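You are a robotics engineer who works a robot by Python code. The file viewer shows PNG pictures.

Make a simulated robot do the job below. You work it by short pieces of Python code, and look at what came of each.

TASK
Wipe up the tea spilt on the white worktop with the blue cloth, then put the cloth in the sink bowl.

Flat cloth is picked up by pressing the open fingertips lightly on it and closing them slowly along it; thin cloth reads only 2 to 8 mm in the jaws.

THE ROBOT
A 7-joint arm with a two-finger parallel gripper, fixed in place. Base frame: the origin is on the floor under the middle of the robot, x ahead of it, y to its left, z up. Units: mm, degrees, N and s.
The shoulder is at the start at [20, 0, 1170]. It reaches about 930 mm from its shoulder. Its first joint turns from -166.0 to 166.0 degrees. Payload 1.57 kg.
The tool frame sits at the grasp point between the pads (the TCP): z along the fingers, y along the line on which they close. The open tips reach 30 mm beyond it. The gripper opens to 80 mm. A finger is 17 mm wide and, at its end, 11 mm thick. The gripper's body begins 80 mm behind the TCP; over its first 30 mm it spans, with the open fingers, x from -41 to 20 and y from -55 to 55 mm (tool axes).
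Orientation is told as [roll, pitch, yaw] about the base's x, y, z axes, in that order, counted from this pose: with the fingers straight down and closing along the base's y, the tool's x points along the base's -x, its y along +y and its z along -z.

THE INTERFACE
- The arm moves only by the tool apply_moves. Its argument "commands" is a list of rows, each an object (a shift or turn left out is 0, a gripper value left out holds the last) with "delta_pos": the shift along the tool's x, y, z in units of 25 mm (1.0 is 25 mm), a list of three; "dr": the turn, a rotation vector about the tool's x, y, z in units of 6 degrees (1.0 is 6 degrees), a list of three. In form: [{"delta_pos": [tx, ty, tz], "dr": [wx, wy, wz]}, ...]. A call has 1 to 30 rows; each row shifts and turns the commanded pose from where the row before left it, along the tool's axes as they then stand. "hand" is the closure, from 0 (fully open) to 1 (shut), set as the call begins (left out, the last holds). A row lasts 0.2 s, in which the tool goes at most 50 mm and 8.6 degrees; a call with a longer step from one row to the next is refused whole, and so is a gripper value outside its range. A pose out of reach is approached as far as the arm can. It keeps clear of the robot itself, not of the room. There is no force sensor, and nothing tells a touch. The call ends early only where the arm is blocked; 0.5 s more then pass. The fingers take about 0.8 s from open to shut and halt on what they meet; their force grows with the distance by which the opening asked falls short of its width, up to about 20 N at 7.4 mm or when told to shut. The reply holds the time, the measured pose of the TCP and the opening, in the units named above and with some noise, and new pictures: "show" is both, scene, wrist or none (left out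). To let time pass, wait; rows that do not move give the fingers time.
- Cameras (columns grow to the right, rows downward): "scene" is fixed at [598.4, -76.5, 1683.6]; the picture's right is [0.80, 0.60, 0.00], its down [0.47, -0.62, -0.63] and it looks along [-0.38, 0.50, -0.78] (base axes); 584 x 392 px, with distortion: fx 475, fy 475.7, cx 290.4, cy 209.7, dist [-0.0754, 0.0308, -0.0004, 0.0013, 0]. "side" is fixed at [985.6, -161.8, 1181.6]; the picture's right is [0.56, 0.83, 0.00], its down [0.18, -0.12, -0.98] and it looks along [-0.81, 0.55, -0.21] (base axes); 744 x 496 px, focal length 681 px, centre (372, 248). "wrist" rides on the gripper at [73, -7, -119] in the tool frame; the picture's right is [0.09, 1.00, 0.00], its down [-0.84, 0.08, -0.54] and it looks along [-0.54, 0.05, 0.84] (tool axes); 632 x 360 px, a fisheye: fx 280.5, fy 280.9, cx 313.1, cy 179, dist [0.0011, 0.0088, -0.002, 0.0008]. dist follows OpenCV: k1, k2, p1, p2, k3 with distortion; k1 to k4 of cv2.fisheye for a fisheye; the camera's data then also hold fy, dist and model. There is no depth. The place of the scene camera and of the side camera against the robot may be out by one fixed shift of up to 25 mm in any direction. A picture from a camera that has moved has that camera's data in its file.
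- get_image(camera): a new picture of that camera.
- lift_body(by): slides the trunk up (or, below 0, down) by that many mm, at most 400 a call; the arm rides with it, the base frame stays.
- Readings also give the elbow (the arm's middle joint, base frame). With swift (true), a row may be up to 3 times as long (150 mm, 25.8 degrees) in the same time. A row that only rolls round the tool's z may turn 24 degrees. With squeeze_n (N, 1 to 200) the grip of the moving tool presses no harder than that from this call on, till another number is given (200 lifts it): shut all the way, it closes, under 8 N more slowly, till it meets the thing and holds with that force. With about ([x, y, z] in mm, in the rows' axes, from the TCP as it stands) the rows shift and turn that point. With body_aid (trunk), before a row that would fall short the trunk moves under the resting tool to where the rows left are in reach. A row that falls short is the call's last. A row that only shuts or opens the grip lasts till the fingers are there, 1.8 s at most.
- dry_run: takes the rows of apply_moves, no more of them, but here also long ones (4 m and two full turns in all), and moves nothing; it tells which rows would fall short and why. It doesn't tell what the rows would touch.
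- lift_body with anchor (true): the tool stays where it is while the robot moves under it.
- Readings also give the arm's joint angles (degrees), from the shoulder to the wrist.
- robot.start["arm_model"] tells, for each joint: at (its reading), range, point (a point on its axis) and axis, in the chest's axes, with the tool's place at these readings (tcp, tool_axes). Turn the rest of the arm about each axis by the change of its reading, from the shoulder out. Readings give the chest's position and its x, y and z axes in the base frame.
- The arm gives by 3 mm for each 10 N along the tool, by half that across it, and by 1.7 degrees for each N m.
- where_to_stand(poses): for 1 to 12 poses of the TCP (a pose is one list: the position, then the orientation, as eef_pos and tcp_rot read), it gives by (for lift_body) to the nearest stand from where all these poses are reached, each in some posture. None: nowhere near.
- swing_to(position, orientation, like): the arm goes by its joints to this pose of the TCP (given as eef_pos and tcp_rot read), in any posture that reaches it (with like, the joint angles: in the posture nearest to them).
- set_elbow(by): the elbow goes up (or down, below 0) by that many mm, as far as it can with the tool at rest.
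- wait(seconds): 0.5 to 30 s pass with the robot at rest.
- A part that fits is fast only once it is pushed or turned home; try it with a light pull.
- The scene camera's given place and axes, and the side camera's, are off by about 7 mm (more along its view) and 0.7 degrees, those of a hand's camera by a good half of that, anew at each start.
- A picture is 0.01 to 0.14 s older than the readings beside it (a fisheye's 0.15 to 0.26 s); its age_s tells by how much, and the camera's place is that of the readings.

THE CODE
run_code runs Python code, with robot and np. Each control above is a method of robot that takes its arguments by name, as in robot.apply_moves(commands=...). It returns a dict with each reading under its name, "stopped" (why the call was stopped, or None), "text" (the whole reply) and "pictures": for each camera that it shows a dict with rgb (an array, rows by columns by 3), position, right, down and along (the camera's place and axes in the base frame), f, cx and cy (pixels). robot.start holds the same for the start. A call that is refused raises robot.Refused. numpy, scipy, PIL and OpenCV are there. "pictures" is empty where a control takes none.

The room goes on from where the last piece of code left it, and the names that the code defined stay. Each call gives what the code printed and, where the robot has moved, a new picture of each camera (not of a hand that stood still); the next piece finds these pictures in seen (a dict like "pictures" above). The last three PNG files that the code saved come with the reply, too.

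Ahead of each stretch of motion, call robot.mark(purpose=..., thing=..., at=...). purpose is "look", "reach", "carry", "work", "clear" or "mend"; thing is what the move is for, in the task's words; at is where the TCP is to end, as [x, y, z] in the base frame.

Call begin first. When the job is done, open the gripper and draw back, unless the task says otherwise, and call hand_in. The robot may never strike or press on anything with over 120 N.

Request:
begin()

```text
The code runs in /workdir/runs/start0.
t: 0.0
eef_pos: [266.5, 401.2, 1149.3]
tcp_rot: [0.0, 0.0, 0.1]
width: 79.8
joint angles: [-55.4, 19.4, 3.7, 97.5, -1.4, 63.1, 59.5]
elbow: [102.6, 125.3, 1498.4]
trunk travel left (down, up): [-350.0, 130.0]
chest position: [-0.0, -0.7, 1169.6]
chest axes: [[1.0, 0.0, 0.0], [0.0, 1.0, 0.0], [0.0, 0.0, 1.0]]
at 0 s; pictures: scene, wrist, side
```

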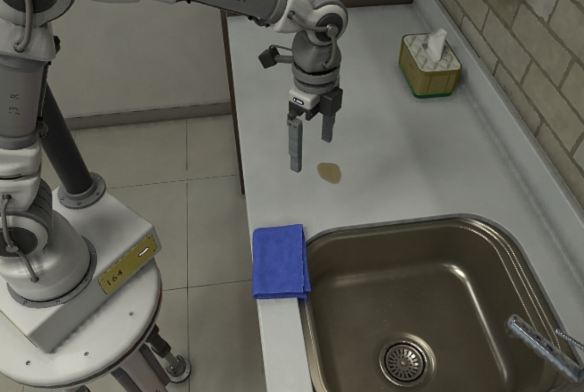

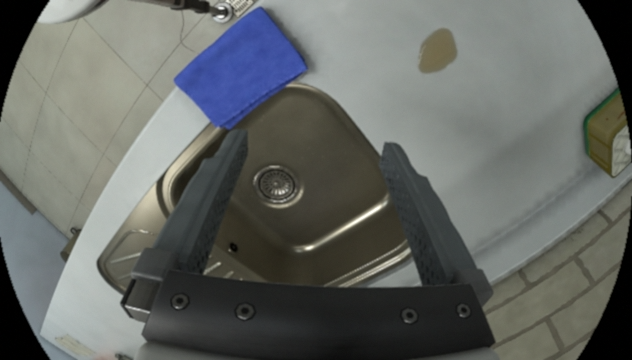

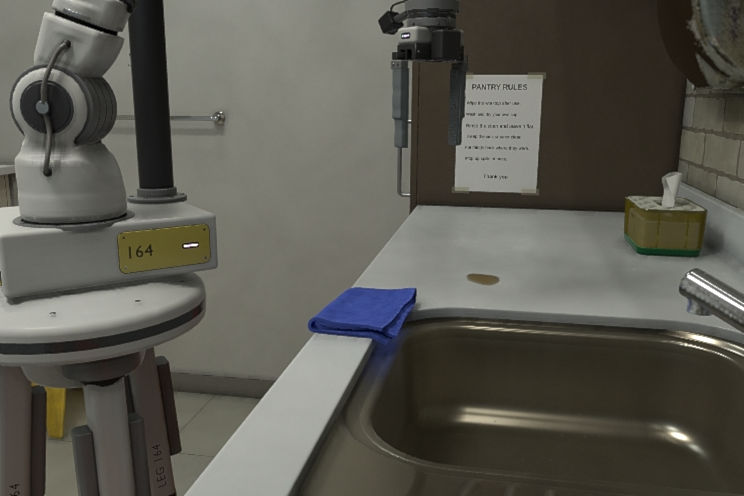

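```python
from PIL import Image
import cv2
S=robot.start
print(S.keys())
for k,v in S['pictures'].items():
    print(k,{a:(b if a!='rgb' else b.shape) for a,b in v.items()})
print(S['arm_model'])
print(S['text'])
def up(img,box,s,name):
    x0,y0,x1,y1=box
    im=Image.fromarray(img[y0:y1,x0:x1]).resize(((x1-x0)*s,(y1-y0)*s),Image.BICUBIC)
    im.save(name)
P=S['pictures']
up(P['scene']['rgb'],(220,140,380,320),6,'a.png')
up(P['side']['rgb'],(290,250,520,370),5,'b.png')
up(P['wrist']['rgb'],(160,0,480,150),4,'c.png')
```

```text
dict_keys(['stopped', 'text', 't', 'eef_pos', 'tcp_rot', 'width', 'joint angles', 'elbow', 'trunk travel left (down, up)', 'chest position', 'chest axes', 'pictures', 'arm_model'])
scene {'position': array([ 598.4,  -76.5, 1683.6]), 'right': array([0.8, 0.6, 0. ]), 'down': array([ 0.4673, -0.6231, -0.6272]), 'along': array([-0.3763,  0.5018, -0.7789]), 'f': 475.0, 'cx': 290.4, 'cy': 209.7, 'fy': 475.7, 'dist': array([-0.0754,  0.0308, -0.0004,  0.0013,  0.    ]), 'model': 'radial', 'age_s': 0.101, 'rgb': (392, 584, 3)}
wrist {'position': array([ 192.3,  392.8, 1268.4]), 'right': array([-0.093 ,  0.9956,  0.0014]), 'down': array([0.8373, 0.0774, 0.5413]), 'along': array([ 0.5388,  0.0516, -0.8409]), 'f': 280.5, 'cx': 313.1, 'cy': 179.0, 'fy': 280.9, 'dist': array([ 0.0011,  0.0088, -0.002 ,  0.0008]), 'model': 'fisheye', 'age_s': 0.182, 'rgb': (360, 632, 3)}
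side {'position': array([ 985.6, -161.8, 1181.6]), 'right': array([0.5591, 0.8291, 0.    ]), 'down': array([ 0.1775, -0.1197, -0.9768]), 'along': array([-0.8099,  0.5462, -0.2141]), 'f': 681.4, 'cx': 372.0, 'cy': 248.0, 'age_s': 0.092, 'rgb': (496, 744, 3)}
{'at': [-55.41, 19.41, 3.71, 97.51, -1.38, 63.13, 59.53], 'range': [[-164.0, 164.0], [-84.0, 118.0], [-147.0, 147.0], [2.0, 147.0], [-164.0, 164.0], [-115.0, 115.0], [-172.0, 172.0]], 'point': [[20.0, 0.0, -140.0], [20.0, 0.0, 0.0], [40.4, 29.5, 101.9], [104.4, 126.2, 328.2], [162.1, 222.8, 309.5], [266.7, 400.6, 205.0], [266.7, 400.6, 135.0]], 'axis': [[0.0, 0.0, -1.0], [-0.8232, 0.5677, 0.0], [0.1886, 0.2735, 0.9432], [-0.8562, 0.5162, 0.0215], [0.4523, 0.7689, -0.452], [-0.8619, 0.507, 0.0], [0.0, 0.0001, -1.0]], 'slides': [False, False, False, False, False, False, False], 'tcp': [266.7, 400.6, -20.0], 'tool_axes': [[-1.0, 0.0, 0.0], [0.0, 1.0, 0.0001], [0.0, 0.0001, -1.0]]}
t: 0.0
eef_pos: [266.5, 401.2, 1149.3]
tcp_rot: [0.0, 0.0, 0.1]
width: 79.8
joint angles: [-55.4, 19.4, 3.7, 97.5, -1.4, 63.1, 59.5]
elbow: [102.6, 125.3, 1498.4]
trunk travel left (down, up): [-350.0, 130.0]
chest position: [-0.0, -0.7, 1169.6]
chest axes: [[1.0, 0.0, 0.0], [0.0, 1.0, 0.0], [0.0, 0.0, 1.0]]
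at 0 s; pictures: a.png, b.png, c.png
```

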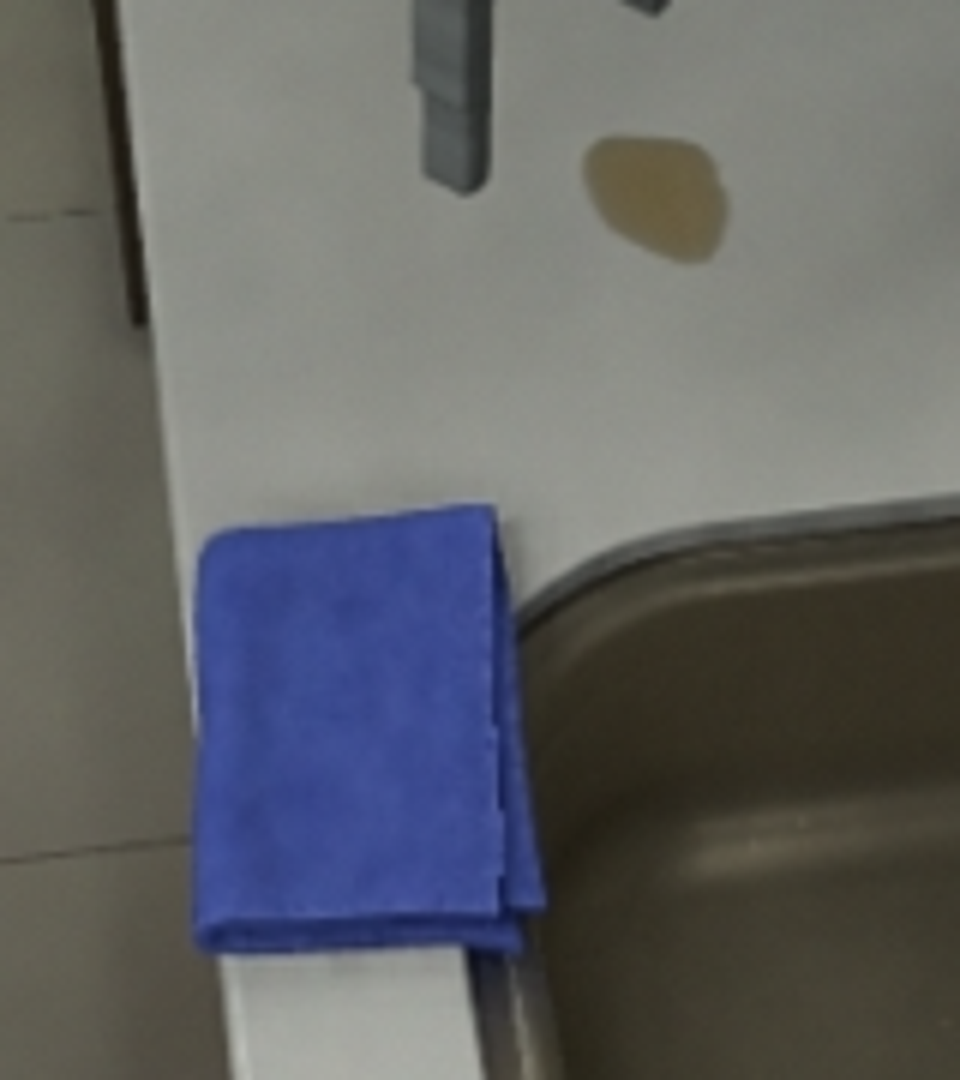

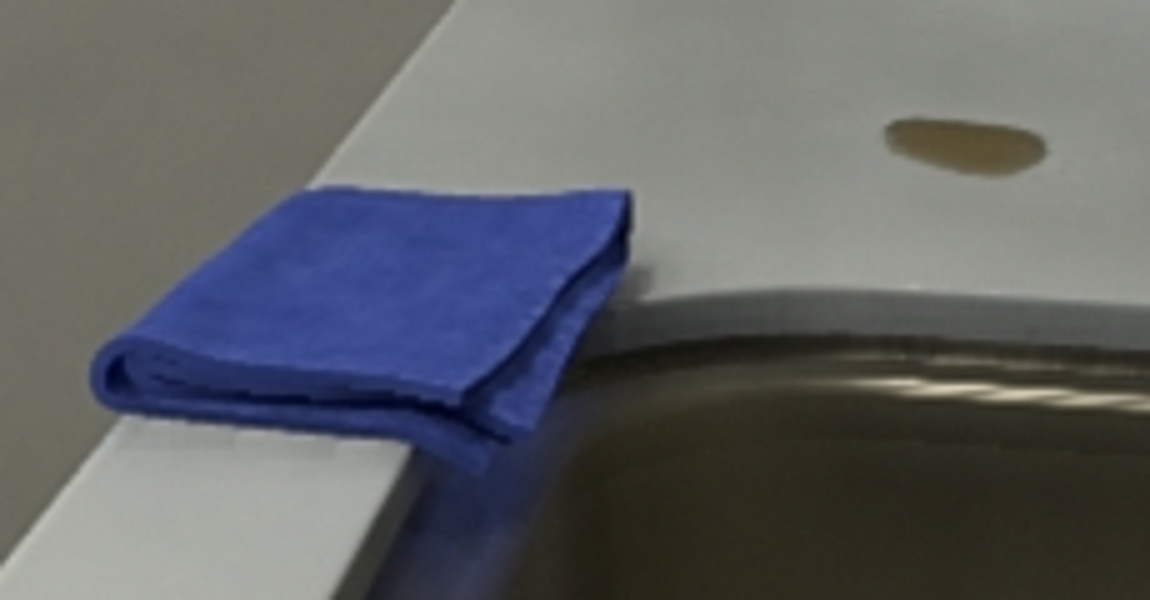

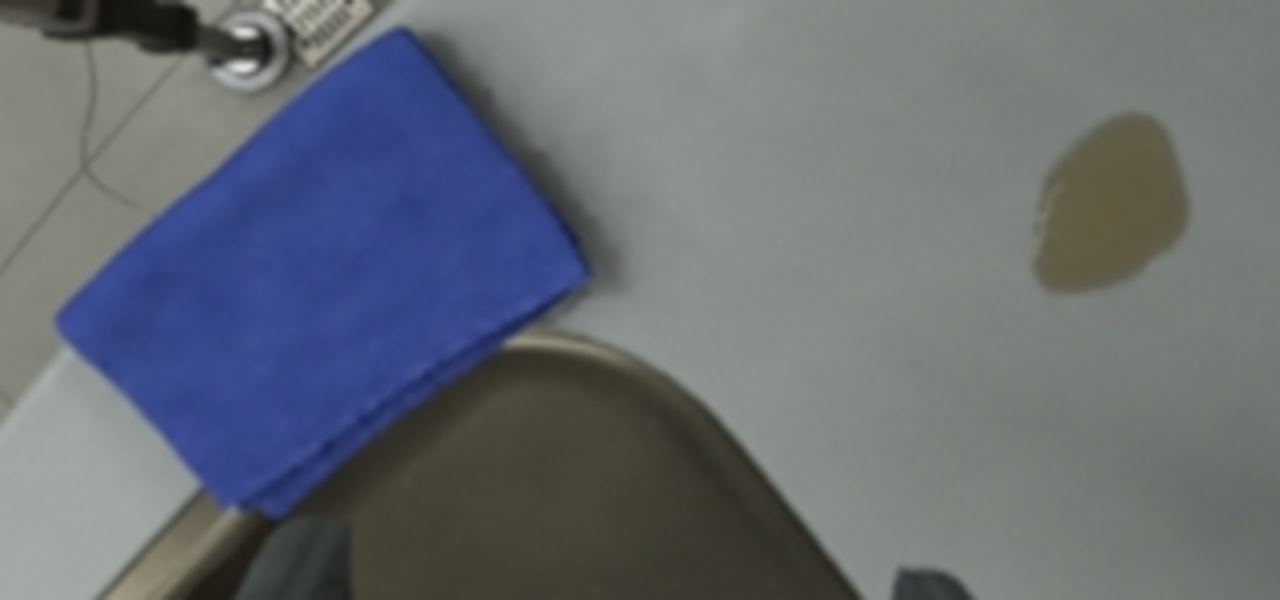

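```python
from scipy.spatial.transform import Rotation as Rot
def Rcam(c): return np.array([c['right'],c['down'],c['along']],float)
def ray(c,uv):
    K=np.array([[c['f'],0,c['cx']],[0,c.get('fy',c['f']),c['cy']],[0,0,1.]])
    p=np.array([[uv]],float)
    m=c.get('model')
    if m=='fisheye': n=cv2.fisheye.undistortPoints(p,K,np.array(c['dist'],float))[0,0]
    elif m=='radial': n=cv2.undistortPoints(p,K,np.array(c['dist'],float))[0,0]
    else: n=np.array([(uv[0]-c['cx'])/c['f'],(uv[1]-c['cy'])/c['f']])
    d=Rcam(c).T@np.array([n[0],n[1],1.]); return np.array(c['position'],float),d/np.linalg.norm(d)
def proj(c,X):
    X=np.atleast_2d(np.array(X,float)); q=(X-c['position'])@Rcam(c).T
    K=np.array([[c['f'],0,c['cx']],[0,c.get('fy',c['f']),c['cy']],[0,0,1.]])
    m=c.get('model')
    if m=='fisheye': u=cv2.fisheye.projectPoints(q[None],np.zeros(3),np.zeros(3),K,np.array(c['dist'],float))[0][0]
    else: u=cv2.projectPoints(q,np.zeros(3),np.zeros(3),K,np.array(c.get('dist',np.zeros(5)),float))[0][:,0]
    return u
def tri(obs):
    A=np.zeros((3,3));b=np.zeros(3);rs=[]
    for c,uv in obs:
        o,d=ray(c,uv);M=np.eye(3)-np.outer(d,d);A+=M;b+=M@o;rs.append((o,M))
    X=np.linalg.solve(A,b);return X.round(1),[round(float(np.linalg.norm(M@(X-o))),1) for o,M in rs]
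def onz(c,uv,z):
    o,d=ray(c,uv);return o+d*(z-o[2])/d[2]
sc,sd,wr=P['scene'],P['side'],P['wrist']
def A(x,y): return (220+(x+.5)/6-.5,140+(y+.5)/6-.5)
def B(x,y): return (290+(x+.5)/5-.5,250+(y+.5)/5-.5)
def C(x,y): return (160+(x+.5)/4-.5,(y+.5)/4-.5)
pts={'tea':(A(660,195),B(967,146),C(1110,205)),
'far sink corner':(A(494,507),B(631,191),C(590,272)),
'far edge corner':(A(207,537),B(315,188),C(402,27)),
'near edge corner':(A(197,925),B(105,345),C(57,320)),
'near sink top':(A(498,912),B(463,400),C(225,508))}
for k,(a,b,c) in pts.items():
    print(k,tri([(sc,a),(sd,b),(wr,c)]),tri([(sc,a),(sd,b)]),tri([(sc,a),(wr,c)]),tri([(sd,b),(wr,c)]))
tips=[[266.5,401.2-45,1119.3],[266.5,401.2+45,1119.3]]
for c in (sc,sd,wr): print(proj(c,tips))
up(sc['rgb'],(270,80,360,190),8,'a.png')
up(sd['rgb'],(370,20,490,170),6,'b.png')
up(wr['rgb'],(200,110,440,220),5,'c.png')
```

```text
tea (array([216.1, 568.7, 898.4]), [8.3, 3.8, 8.8]) (array([227.5, 561.6, 906.4]), [2.0, 2.0]) (array([212.9, 579. , 879. ]), [6.7, 6.7]) (array([211.3, 567.9, 899.5]), [5.1, 5.1])
far sink corner (array([262.7, 396.6, 922. ]), [8.4, 3.8, 9.8]) (array([273.5, 392.6, 928.9]), [1.5, 1.5]) (array([261.8, 397.5, 913.1]), [8.4, 8.4]) (array([257.2, 396.3, 923.5]), [5.6, 5.6])
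far edge corner (array([190.6, 334.8, 916.8]), [8.0, 5.5, 10.9]) (array([202.7, 332. , 922.1]), [1.1, 1.1]) (array([188.2, 333.1, 910.1]), [8.8, 8.8]) (array([185.4, 335.7, 919. ]), [7.3, 7.3])
near edge corner (array([283.4, 217.7, 917.7]), [7.0, 3.3, 8.9]) (array([292.2, 216.8, 921.9]), [0.4, 0.4]) (array([282.8, 215.9, 914.5]), [7.7, 7.7]) (array([278.1, 218.3, 919.1]), [5.2, 5.2])
near sink top (array([353.2, 275.8, 912.7]), [7.1, 3.1, 9.7]) (array([359.7, 276.5, 916.1]), [1.5, 1.5]) (array([352.8, 274.5, 910.6]), [8.3, 8.3]) (array([348.8, 275. , 913.1]), [6.1, 6.1])
[[286.82134124 166.64011624]
 [318.00508486 136.82394077]]
[[393.26783309 148.12435046]
 [446.94152012 145.50421254]]
[[240.44925704 143.2261693 ]
 [387.94248198 155.48951215]]
at 0 s; pictures: a.png, b.png, c.png
```

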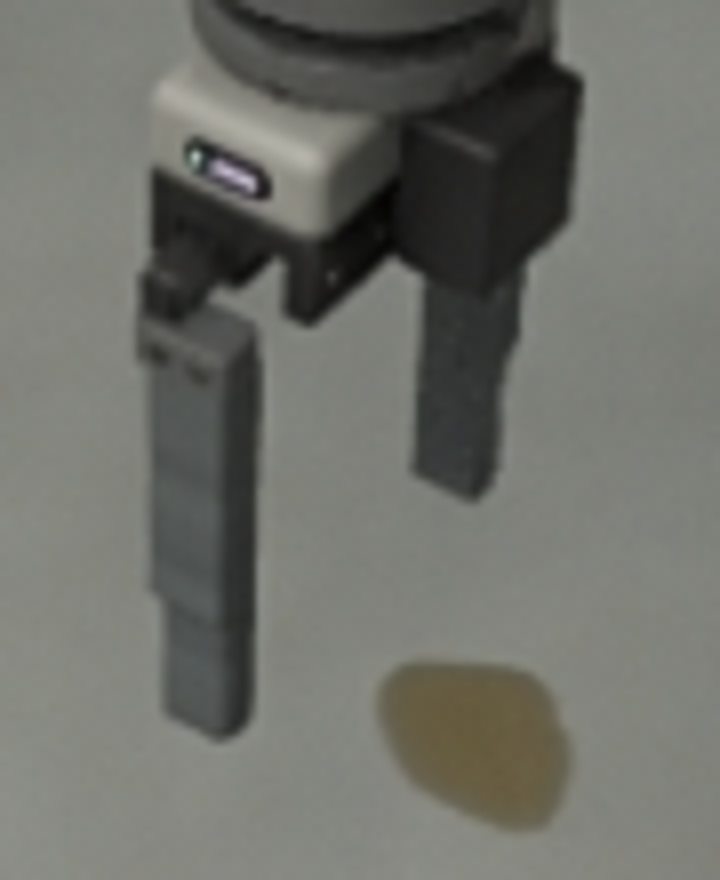

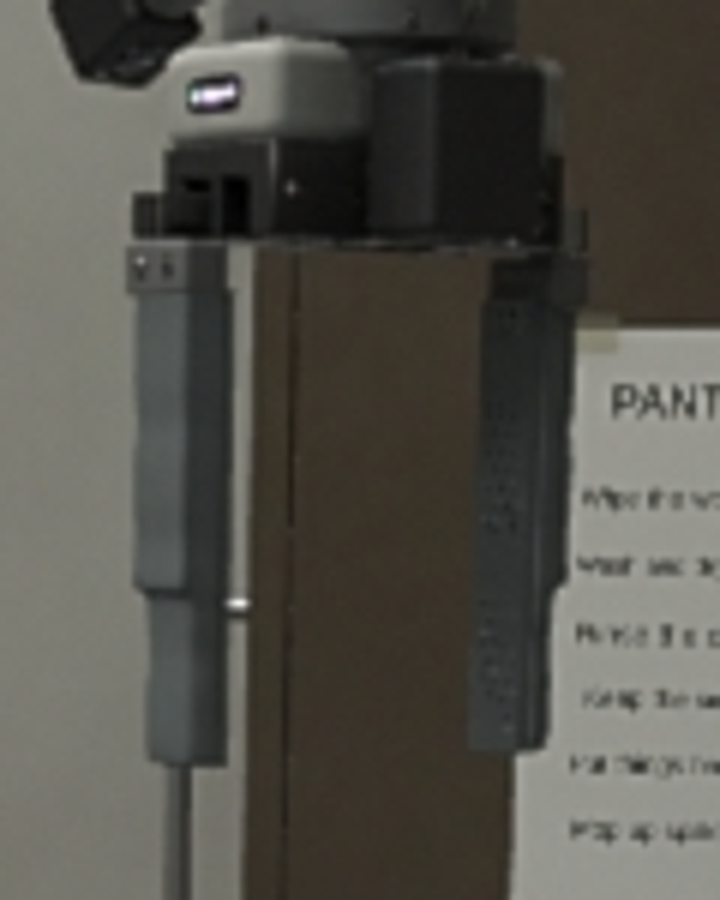

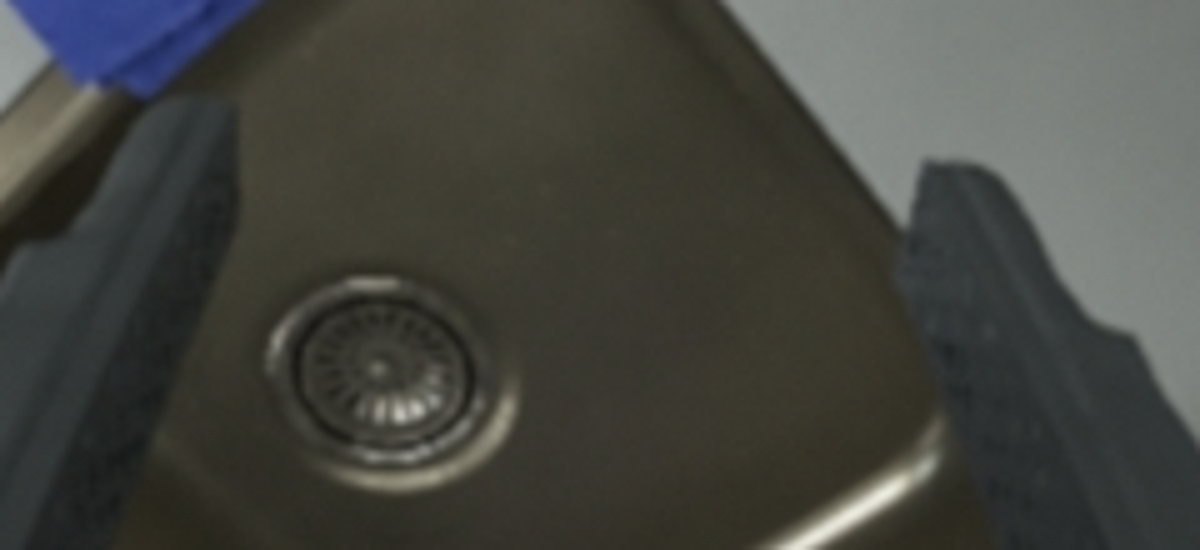

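```python
from scipy.optimize import least_squares
def toolR(rpy):
    return Rot.from_euler('xyz',rpy,degrees=True).as_matrix()@np.diag([-1.,1,-1])
def adj(c,dp,dr):
    c2=dict(c);R=Rot.from_rotvec(np.radians(dr)).as_matrix()
    c2['position']=np.array(c['position'])+dp
    for k in('right','down','along'): c2[k]=R@np.array(c[k])
    return c2
def adjw(c,Rt,dp,dr): return adj(c,Rt@dp,Rt@dr)
R0=toolR(S['tcp_rot']);p0=np.array(S['eef_pos'])
T=lambda v:p0+R0@np.array(v,float)
print(proj(wr,[T([8.5,-40,30]),T([8.5,40,30]),T([-8.5,-40,30]),T([-8.5,40,30])]))
up(sc['rgb'],(360,310,450,392),8,'a.png')
up(np.clip(sc['rgb']*1.4,0,255).astype('uint8'),(380,10,480,110),8,'b.png')
up(np.clip(sd['rgb']*1.4,0,255).astype('uint8'),(610,160,730,270),7,'c.png')
```

```text
[[248.3277098  130.80625852]
 [383.12354581 142.12787288]
 [248.81876972 156.34516161]
 [377.49044445 166.56330501]]
at 0 s; pictures: a.png, b.png, c.png
```

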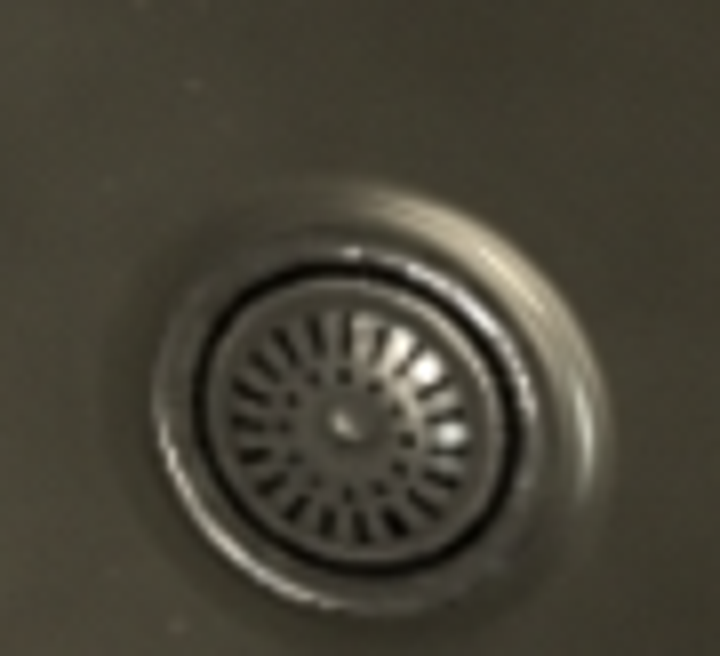

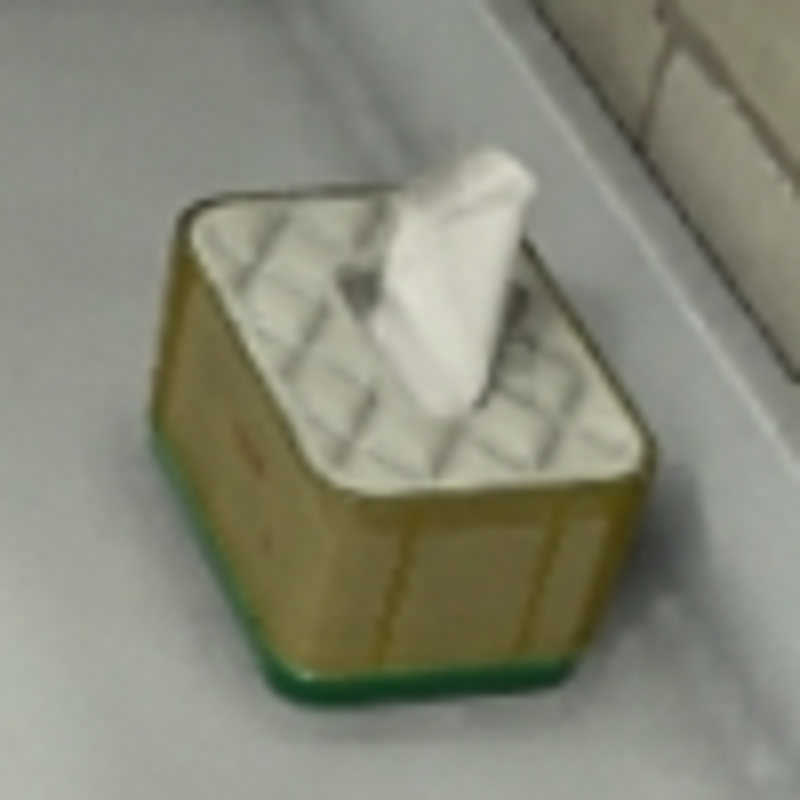

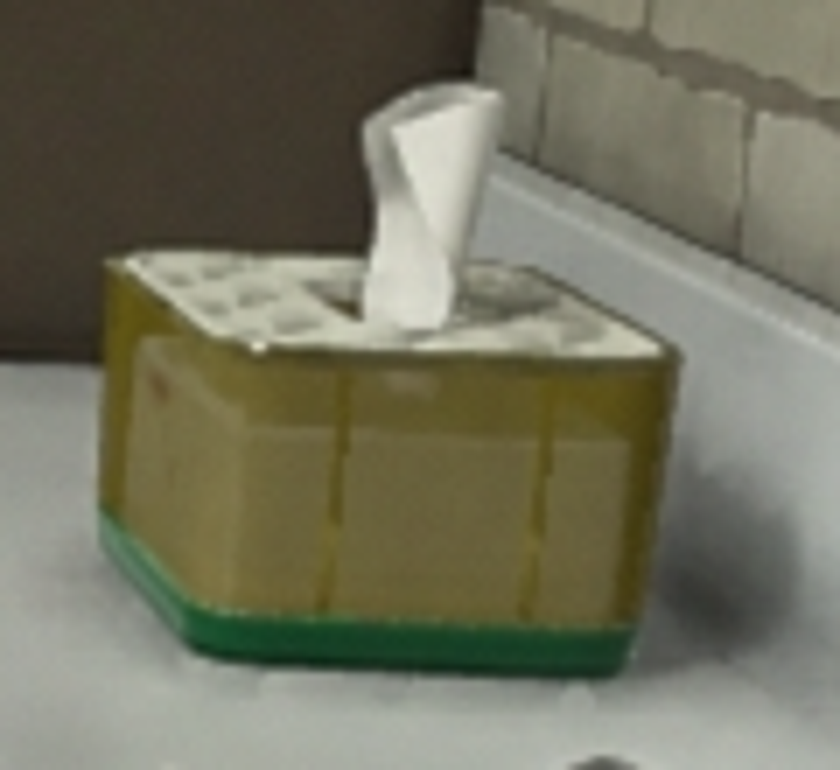

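```python
def crop(x0,y0,s): return lambda x,y:(x0+(x+.5)/s-.5,y0+(y+.5)/s-.5)
D=crop(380,10,8);E=crop(610,160,7);F=crop(360,310,8);G=crop(200,110,5)
def teac(c,box):
    x0,y0,x1,y1=box;im=c['rgb'][y0:y1,x0:x1].astype(float)
    w=(im[...,0]-im[...,2]);w=w-np.median(w);m=w>np.percentile(w,99)*.5
    ys,xs=np.nonzero(m);return (xs.mean()+x0,ys.mean()+y0)
tc=[teac(sc,(310,152,350,192)),teac(sd,(455,265,510,292)),teac(wr,(405,15,470,85))];print(tc)
free={'tea':dict(sc=tc[0],sd=tc[1],wr=tc[2])}
for k in list(pts)[1:]: free[k]=dict(zip(('sc','sd','wr'),pts[k]))
free['drain']=dict(sc=F(358,417),wr=G(385,370))
free['rib1']=dict(sc=D(381,668),sd=E(322,615))
free['rib2']=dict(sc=D(526,655),sd=E(527,622))
known=[('sc',T([0,-45.5,30]),(295.6,169.3)),('sc',T([0,45.5,30]),(326.3,139.6)),('sd',T([0,-45.5,30]),(400.75,146.6)),('sd',T([0,45.5,30]),(454.25,144.25)),
('wr',T([8.5,-40,30]),(247.2,130.2)),('wr',T([8.5,40,30]),(384.6,141.6))]
base=dict(sc=sc,sd=sd,wr=wr)
names=list(free)
def cams(x):
    return dict(sc=adj(sc,x[0:3]+x[18:21],x[3:6]),sd=adj(sd,x[6:9]+x[18:21],x[9:12]),wr=adjw(wr,R0,x[12:15],x[15:18]))
def res(x):
    cs=cams(x);r=[]
    for i,k in enumerate(names):
        X=x[21+3*i:24+3*i]
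        for cn,uv in free[k].items(): r+=list((proj(cs[cn],X)[0]-uv)/(0.4 if k=='tea' else 1.0))
    for cn,X,uv in known: r+=list((proj(cs[cn],X)[0]-uv)/0.8)
    r+=list(x[0:3]/5)+list(x[3:6]/.45)+list(x[6:9]/5)+list(x[9:12]/.45)+list(x[12:15]/2.5)+list(x[15:18]/.25)+list(x[18:21]/12)
    return np.array(r)
x0=np.r_[np.zeros(21),np.concatenate([tri([(base[c],uv) for c,uv in free[k].items()])[0] for k in names])]
sol=least_squares(res,x0);x=sol.x
cov=np.linalg.inv(sol.jac.T@sol.jac);sg=np.sqrt(np.diag(cov))
print(sol.cost,x[:21].round(2))
for i,k in enumerate(names): print(k,x[21+3*i:24+3*i].round(1),sg[21+3*i:24+3*i].round(1))
CS=cams(x);xcal=x.copy()
```

```text
[(np.float64(329.39549839228295), np.float64(172.05466237942122)), (np.float64(483.1042654028436), np.float64(278.9194312796209)), (np.float64(437.1854185418542), np.float64(51.21152115211521))]
7.332738055156784 [-1.83  2.16  1.97 -0.22  0.21  0.13  0.44 -3.18 -1.68 -0.04 -0.09 -0.11
 -1.34 -0.35  2.38 -0.15 -0.02 -0.06 -7.99 -5.88  1.67]
tea [209.9 563.  900. ] [1.2 1.7 2.3]
far sink corner [255.3 392.4 922.7] [1.3 1.2 2.2]
far edge corner [183.7 330.8 916.4] [1.4 1.3 2.4]
near edge corner [276.5 213.7 917. ] [1.5 1.7 2.2]
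near sink top [345.8 272.1 912.2] [1.6 1.5 2.2]
drain [553.3 345.8 737.8] [3.3 2.5 5.6]
rib1 [262.4 940.  914.5] [4.4 8.1 4.5]
rib2 [297.7 975.5 914.7] [4.3 8.6 4.5]
at 0 s; pictures: none, as the robot has not moved
```

```python
def ortho(c,z,xr,yr,s=2,grid=50,img=None):
    xs=np.arange(xr[0],xr[1],1/s);ys=np.arange(yr[1],yr[0],-1/s)
    XX,YY=np.meshgrid(xs,ys);X=np.c_[XX.ravel(),YY.ravel(),np.full(XX.size,z)]
    u=proj(c,X).reshape(XX.shape+(2,)).astype('float32')
    o=cv2.remap(c['rgb'] if img is None else img,u[...,0],u[...,1],cv2.INTER_CUBIC)
    if grid:
        for gx in range(int(np.ceil(xr[0]/grid))*grid,xr[1],grid):
            i=int((gx-xr[0])*s);cv2.line(o,(i,0),(i,o.shape[0]),(255,255,0),1);cv2.putText(o,str(gx),(i+2,12),0,.4,(255,0,0))
        for gy in range(int(np.ceil(yr[0]/grid))*grid,yr[1],grid):
            i=int((yr[1]-gy)*s);cv2.line(o,(0,i),(o.shape[1],i),(255,255,0),1);cv2.putText(o,str(gy),(2,i-2),0,.4,(255,0,0))
    return o
Image.fromarray(ortho(CS['sc'],900,(0,850),(50,850),1.3)).save('a.png')
Image.fromarray(ortho(CS['wr'],900,(100,450),(150,650),2)).save('b.png')
Image.fromarray(ortho(CS['wr'],915,(150,400),(180,430),4)).save('c.png')
```

```text
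at 0 s; pictures: a.png, b.png, c.png
```

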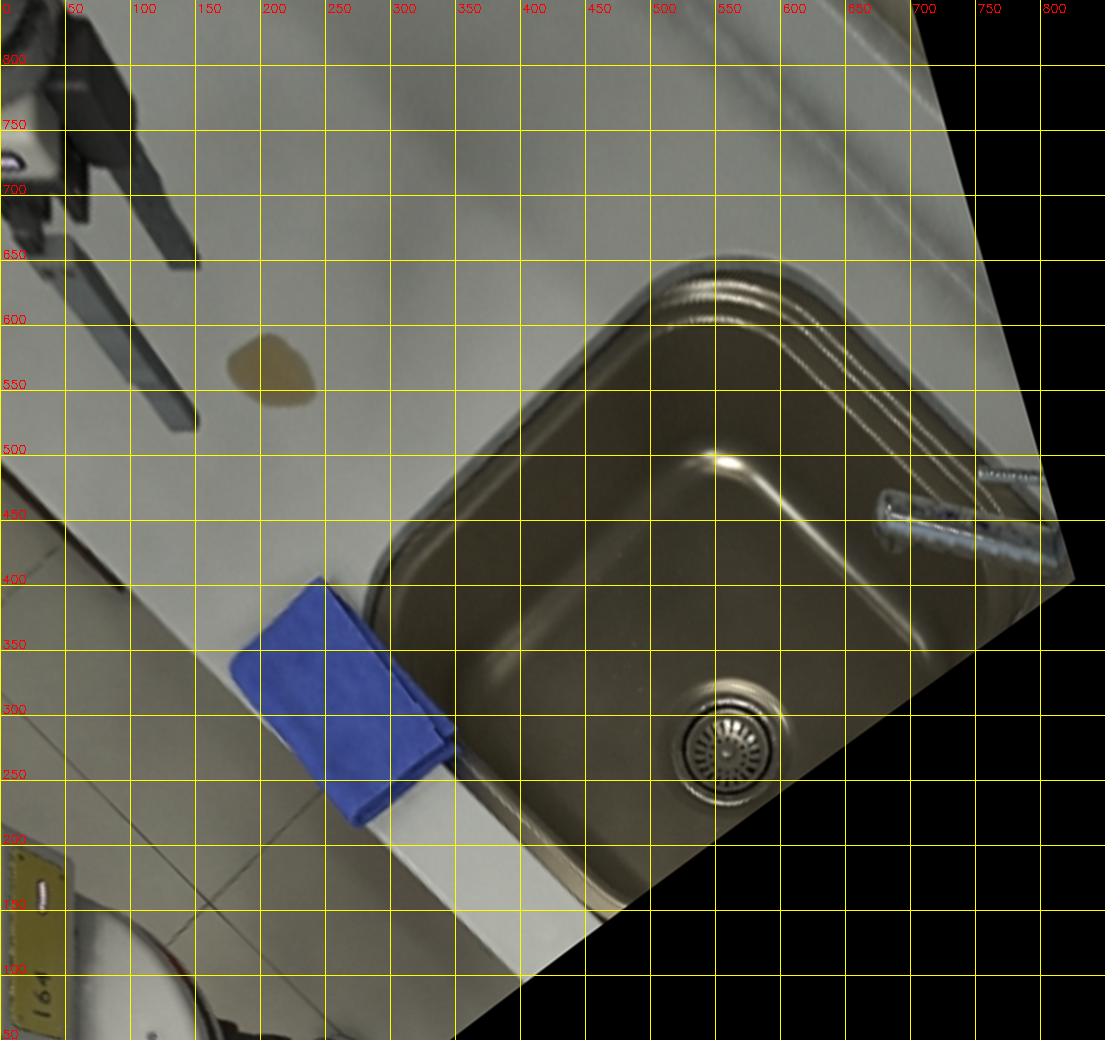

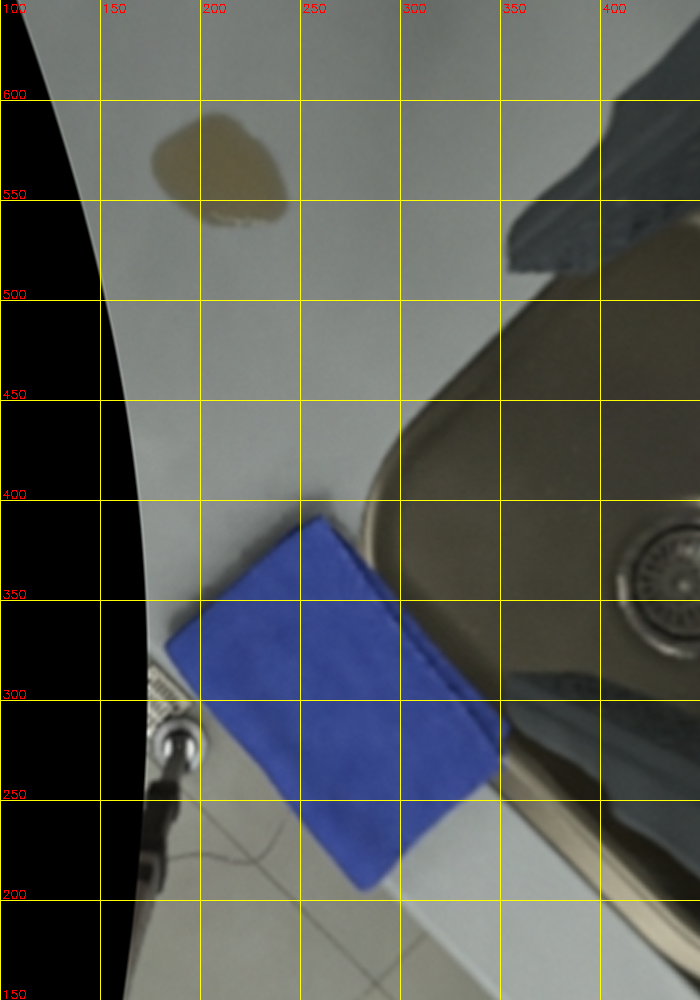

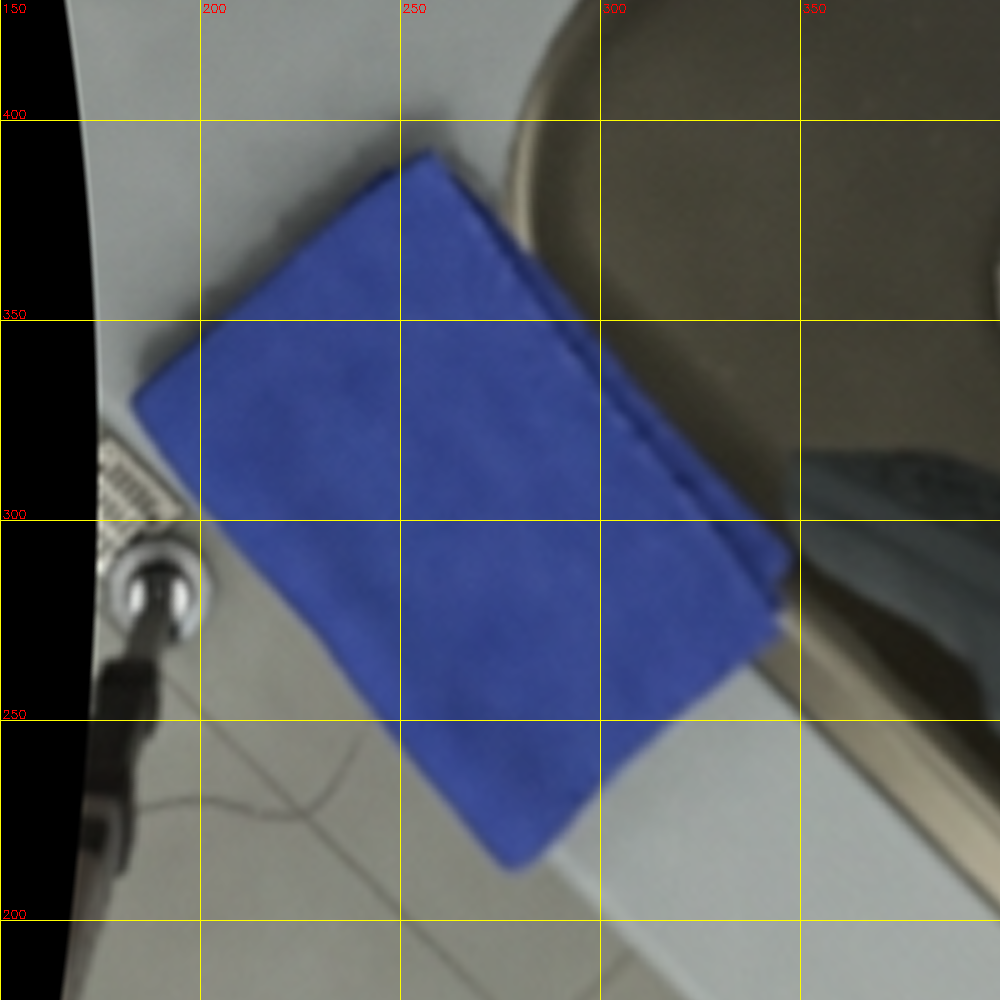

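```python
import inspect
from scipy.spatial.transform import Slerp
try: print(inspect.signature(robot.apply_moves), robot.apply_moves.__doc__)
except Exception as e: print(e)
cmd={'p':np.array([266.7,400.6,1149.6]),'R':toolR([0,0,0])}
def rows_for(poses,p=None,R=None):
    p=cmd['p'].copy() if p is None else p;R=cmd['R'].copy() if R is None else R;rows=[]
    for q,rpy in poses:
        q=np.array(q,float);Rn=toolR(rpy)
        rows.append({'delta_pos':(R.T@(q-p)/25).round(5).tolist(),'dr':(np.degrees(Rot.from_matrix(R.T@Rn).as_rotvec())/6).round(5).tolist()})
        p,R=q,Rn
    return rows,p,R
def go(poses,**kw):
    rows,p,R=rows_for(poses)
    r=robot.apply_moves(commands=rows,**kw)
    cmd['p'],cmd['R']=p,R
    print('t',r['t'],'cmd',p.round(1),'meas',r['eef_pos'],r['tcp_rot'],'w',r['width'],'stopped',r['stopped'])
    return r
def ease(n):
    t=np.arange(1,n+1)/n;return t*t*(3-2*t)
plan=[([262,299,975],[0,0,40]),([262,299,935],[0,0,40]),([262,299,1010],[0,0,40]),([210,563,1010],[0,0,40]),([170,610,935],[0,0,40]),([500,380,1050],[0,0,40]),([500,380,850],[0,0,40])]
print(robot.dry_run(commands=rows_for(plan)[0])['text'])
```

```text
(**given) None
every row is in reach
at 0 s; pictures: scene, wrist, side
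```

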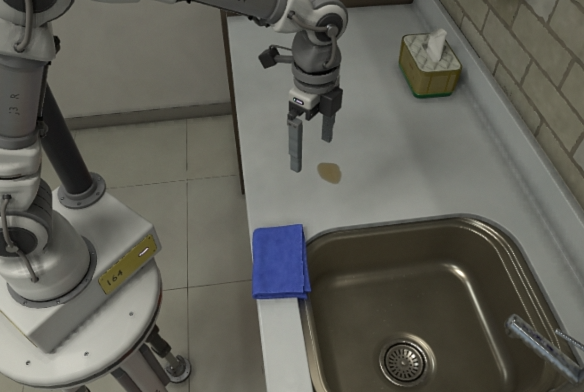

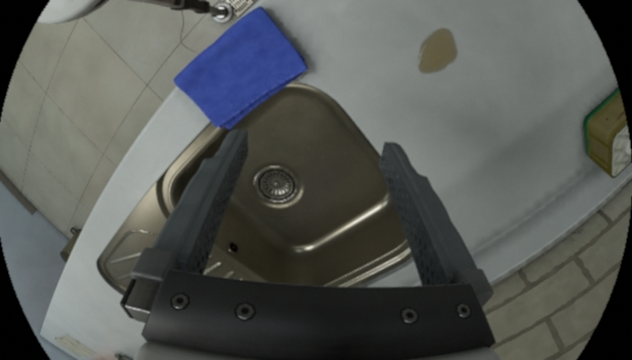

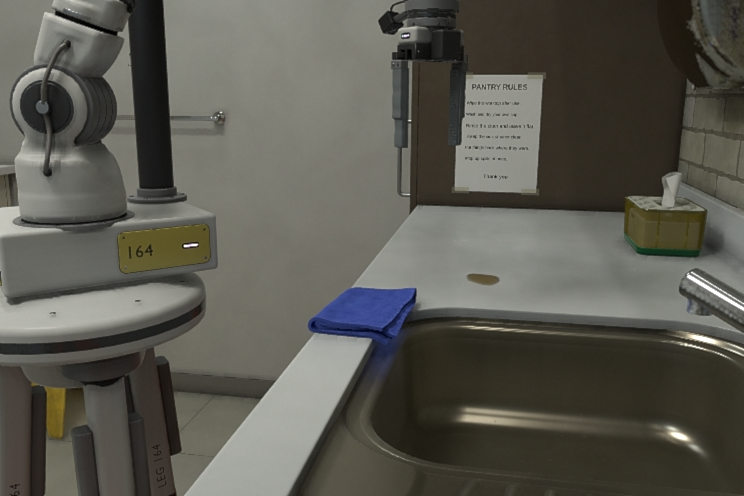

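```python
def bez(ctrl,t):
    c=[np.array(a,float) for a in ctrl]
    while len(c)>1: c=[(1-t)*a+t*b for a,b in zip(c[:-1],c[1:])]
    return c[0]
gp=np.array([263.,300.])
robot.mark(purpose='reach',thing='blue cloth',at=[263,300,934])
ts=ease(10)
r=go([(bez([cmd['p'],[*gp,1070],[*gp,962]],t),[0,0,40*t]) for t in ts],hand=0)
print(r['text'])
```

```text
t 2.5 cmd [263. 300. 962.] meas [263.8, 298.4, 961.9] [0.0, 0.2, 40.1] w 79.8 stopped None
t: 2.5
eef_pos: [263.8, 298.4, 961.9]
tcp_rot: [0.0, 0.2, 40.1]
width: 79.8
joint angles: [-44.0, 28.0, 8.1, 124.4, -7.9, 28.3, 18.0]
elbow: [158.0, 142.2, 1471.7]
joints allow a turn about the tool's z of: [210.0, -240.0]
trunk travel left (down, up): [-350.0, 130.0]
chest position: [0.1, -0.8, 1169.6]
chest axes: [[1.0, 0.0, -0.0001], [0.0, 1.0, 0.0001], [0.0001, -0.0001, 1.0]]
at 2 s; pictures: scene, wrist, side
```

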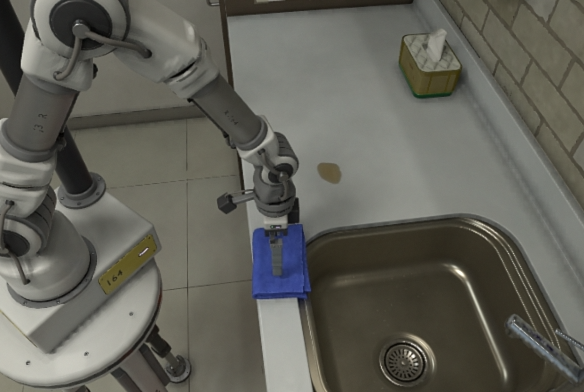

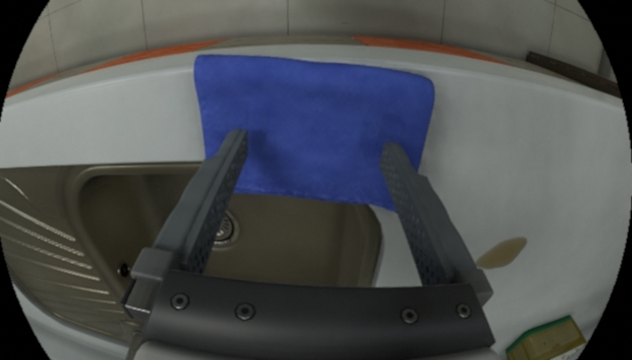

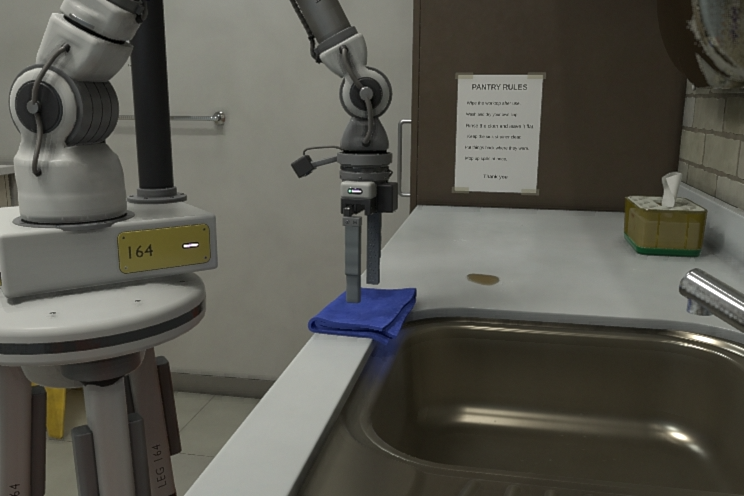

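```python
P1={k:dict(v) for k,v in seen.items()}
R1=toolR(r['tcp_rot']);p1=np.array(r['eef_pos'])
w1=adjw(P1['wrist'],R1,xcal[12:15],xcal[15:18])
T1=lambda v:p1+R1@np.array(v,float)
print(proj(CS['sd'],[T1([0,-45.5,30]),T1([0,45.5,30])]),proj(CS['sc'],[T1([0,-45.5,30])]))
t1=teac(P1['wrist'],(476,228,535,275));print(t1,proj(w1,[209.9,563,900]))
print(tri([(w1,t1),(CS['wr'],tc[2])]))
a=ortho(w1,900,(100,450),(150,650),2);b=ortho(CS['wr'],900,(100,450),(150,650),2)
Image.fromarray(np.hstack([a,b])).save('a.png')
up(P1['side']['rgb'],(290,240,440,360),7,'b.png')
up(P1['scene']['rgb'],(240,210,330,310),8,'c.png')
```

```text
[[352.25507965 303.52825353]
 [372.19478702 284.61094179]] [[276.6961104  275.42334404]]
(np.float64(501.62), np.float64(253.548)) [[502.94970184 255.52900709]]
(array([210.1, 565.2, 895.3]), [0.1, 0.1])
at 2 s; pictures: a.png, b.png, c.png
```

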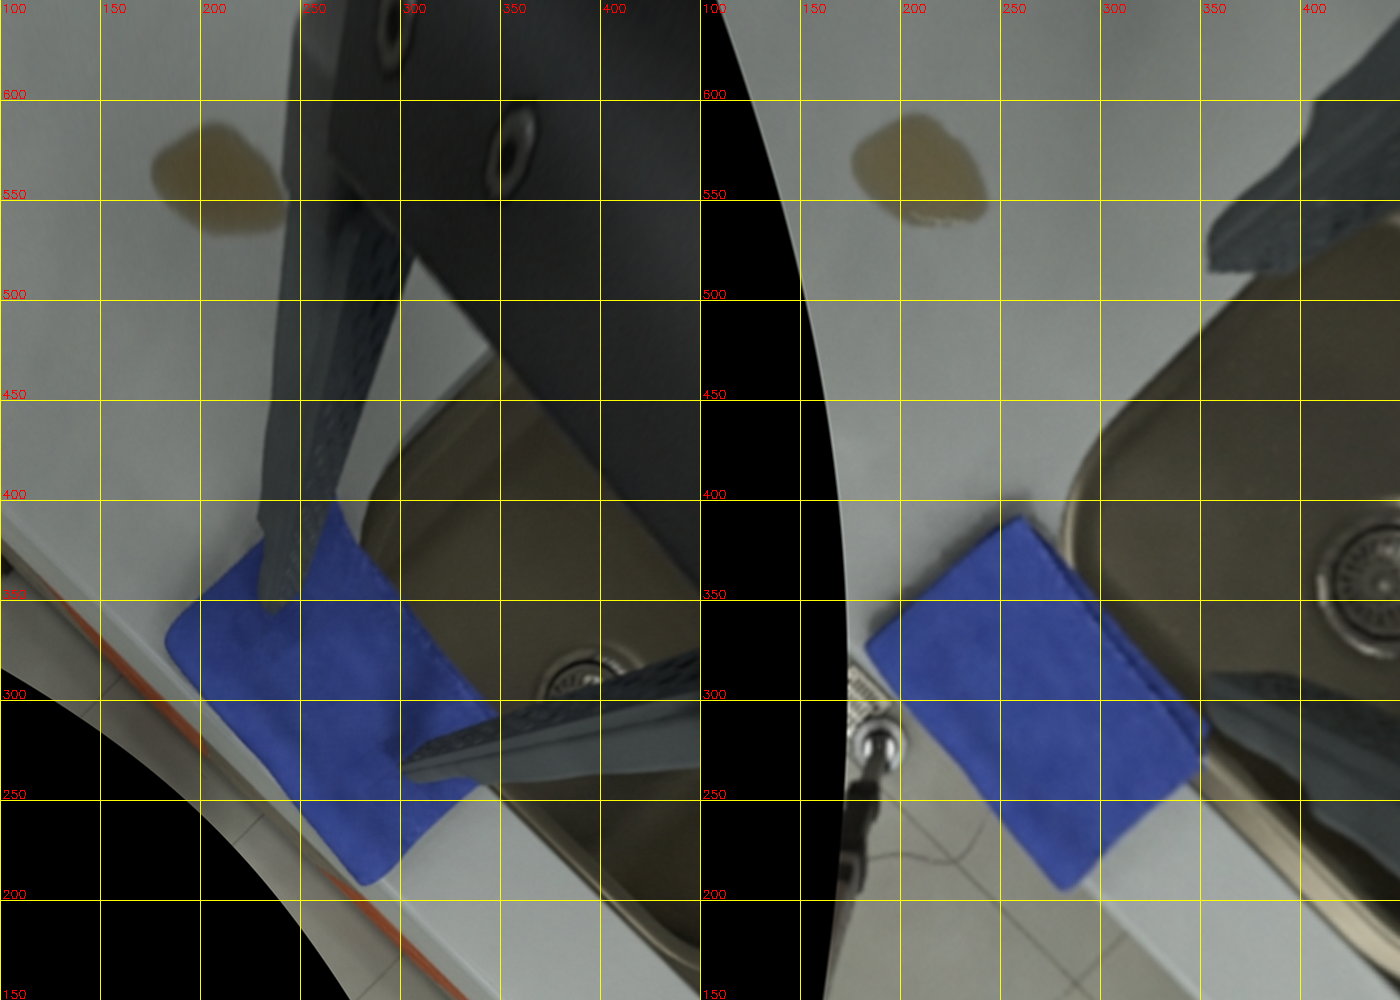

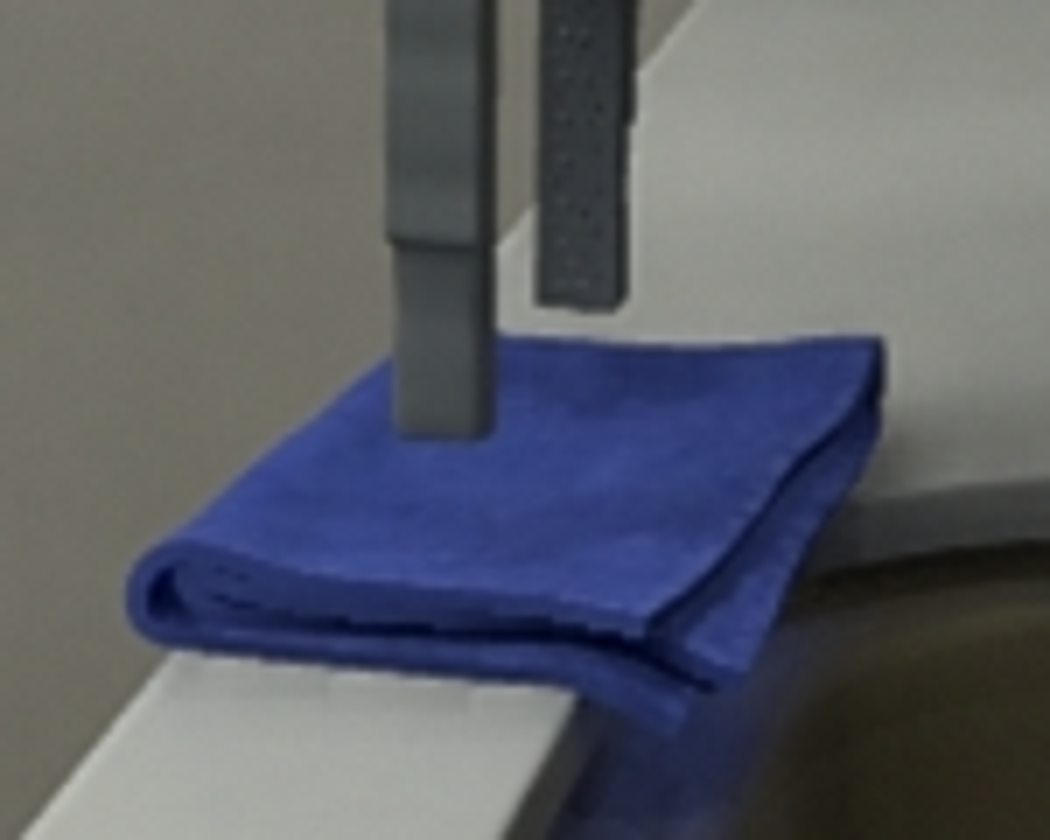

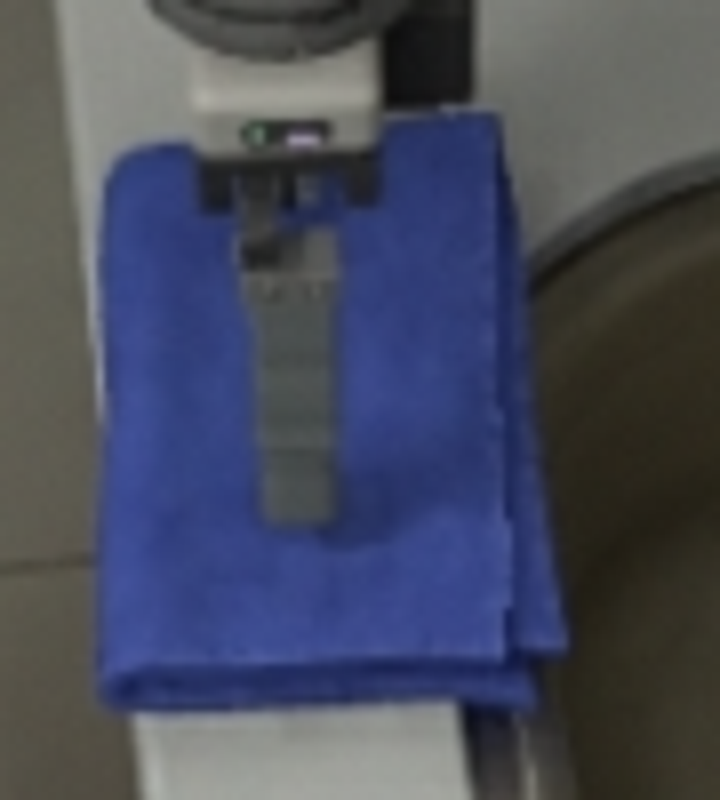

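```python
r=go([([263,300.5,962-(962-935)*t],[0,0,40]) for t in (0.3,0.6,0.82,0.95,1)],show='both')
up(robot.get_image(camera='side')['pictures']['side']['rgb'],(290,240,440,360),7,'b.png')
```

```text
t 3.9 cmd [263.  300.5 935. ] meas [263.7, 300.6, 937.5] [0.0, 0.1, 40.1] w 79.5 stopped None
at 4 s; pictures: scene, wrist, side, b.png
```

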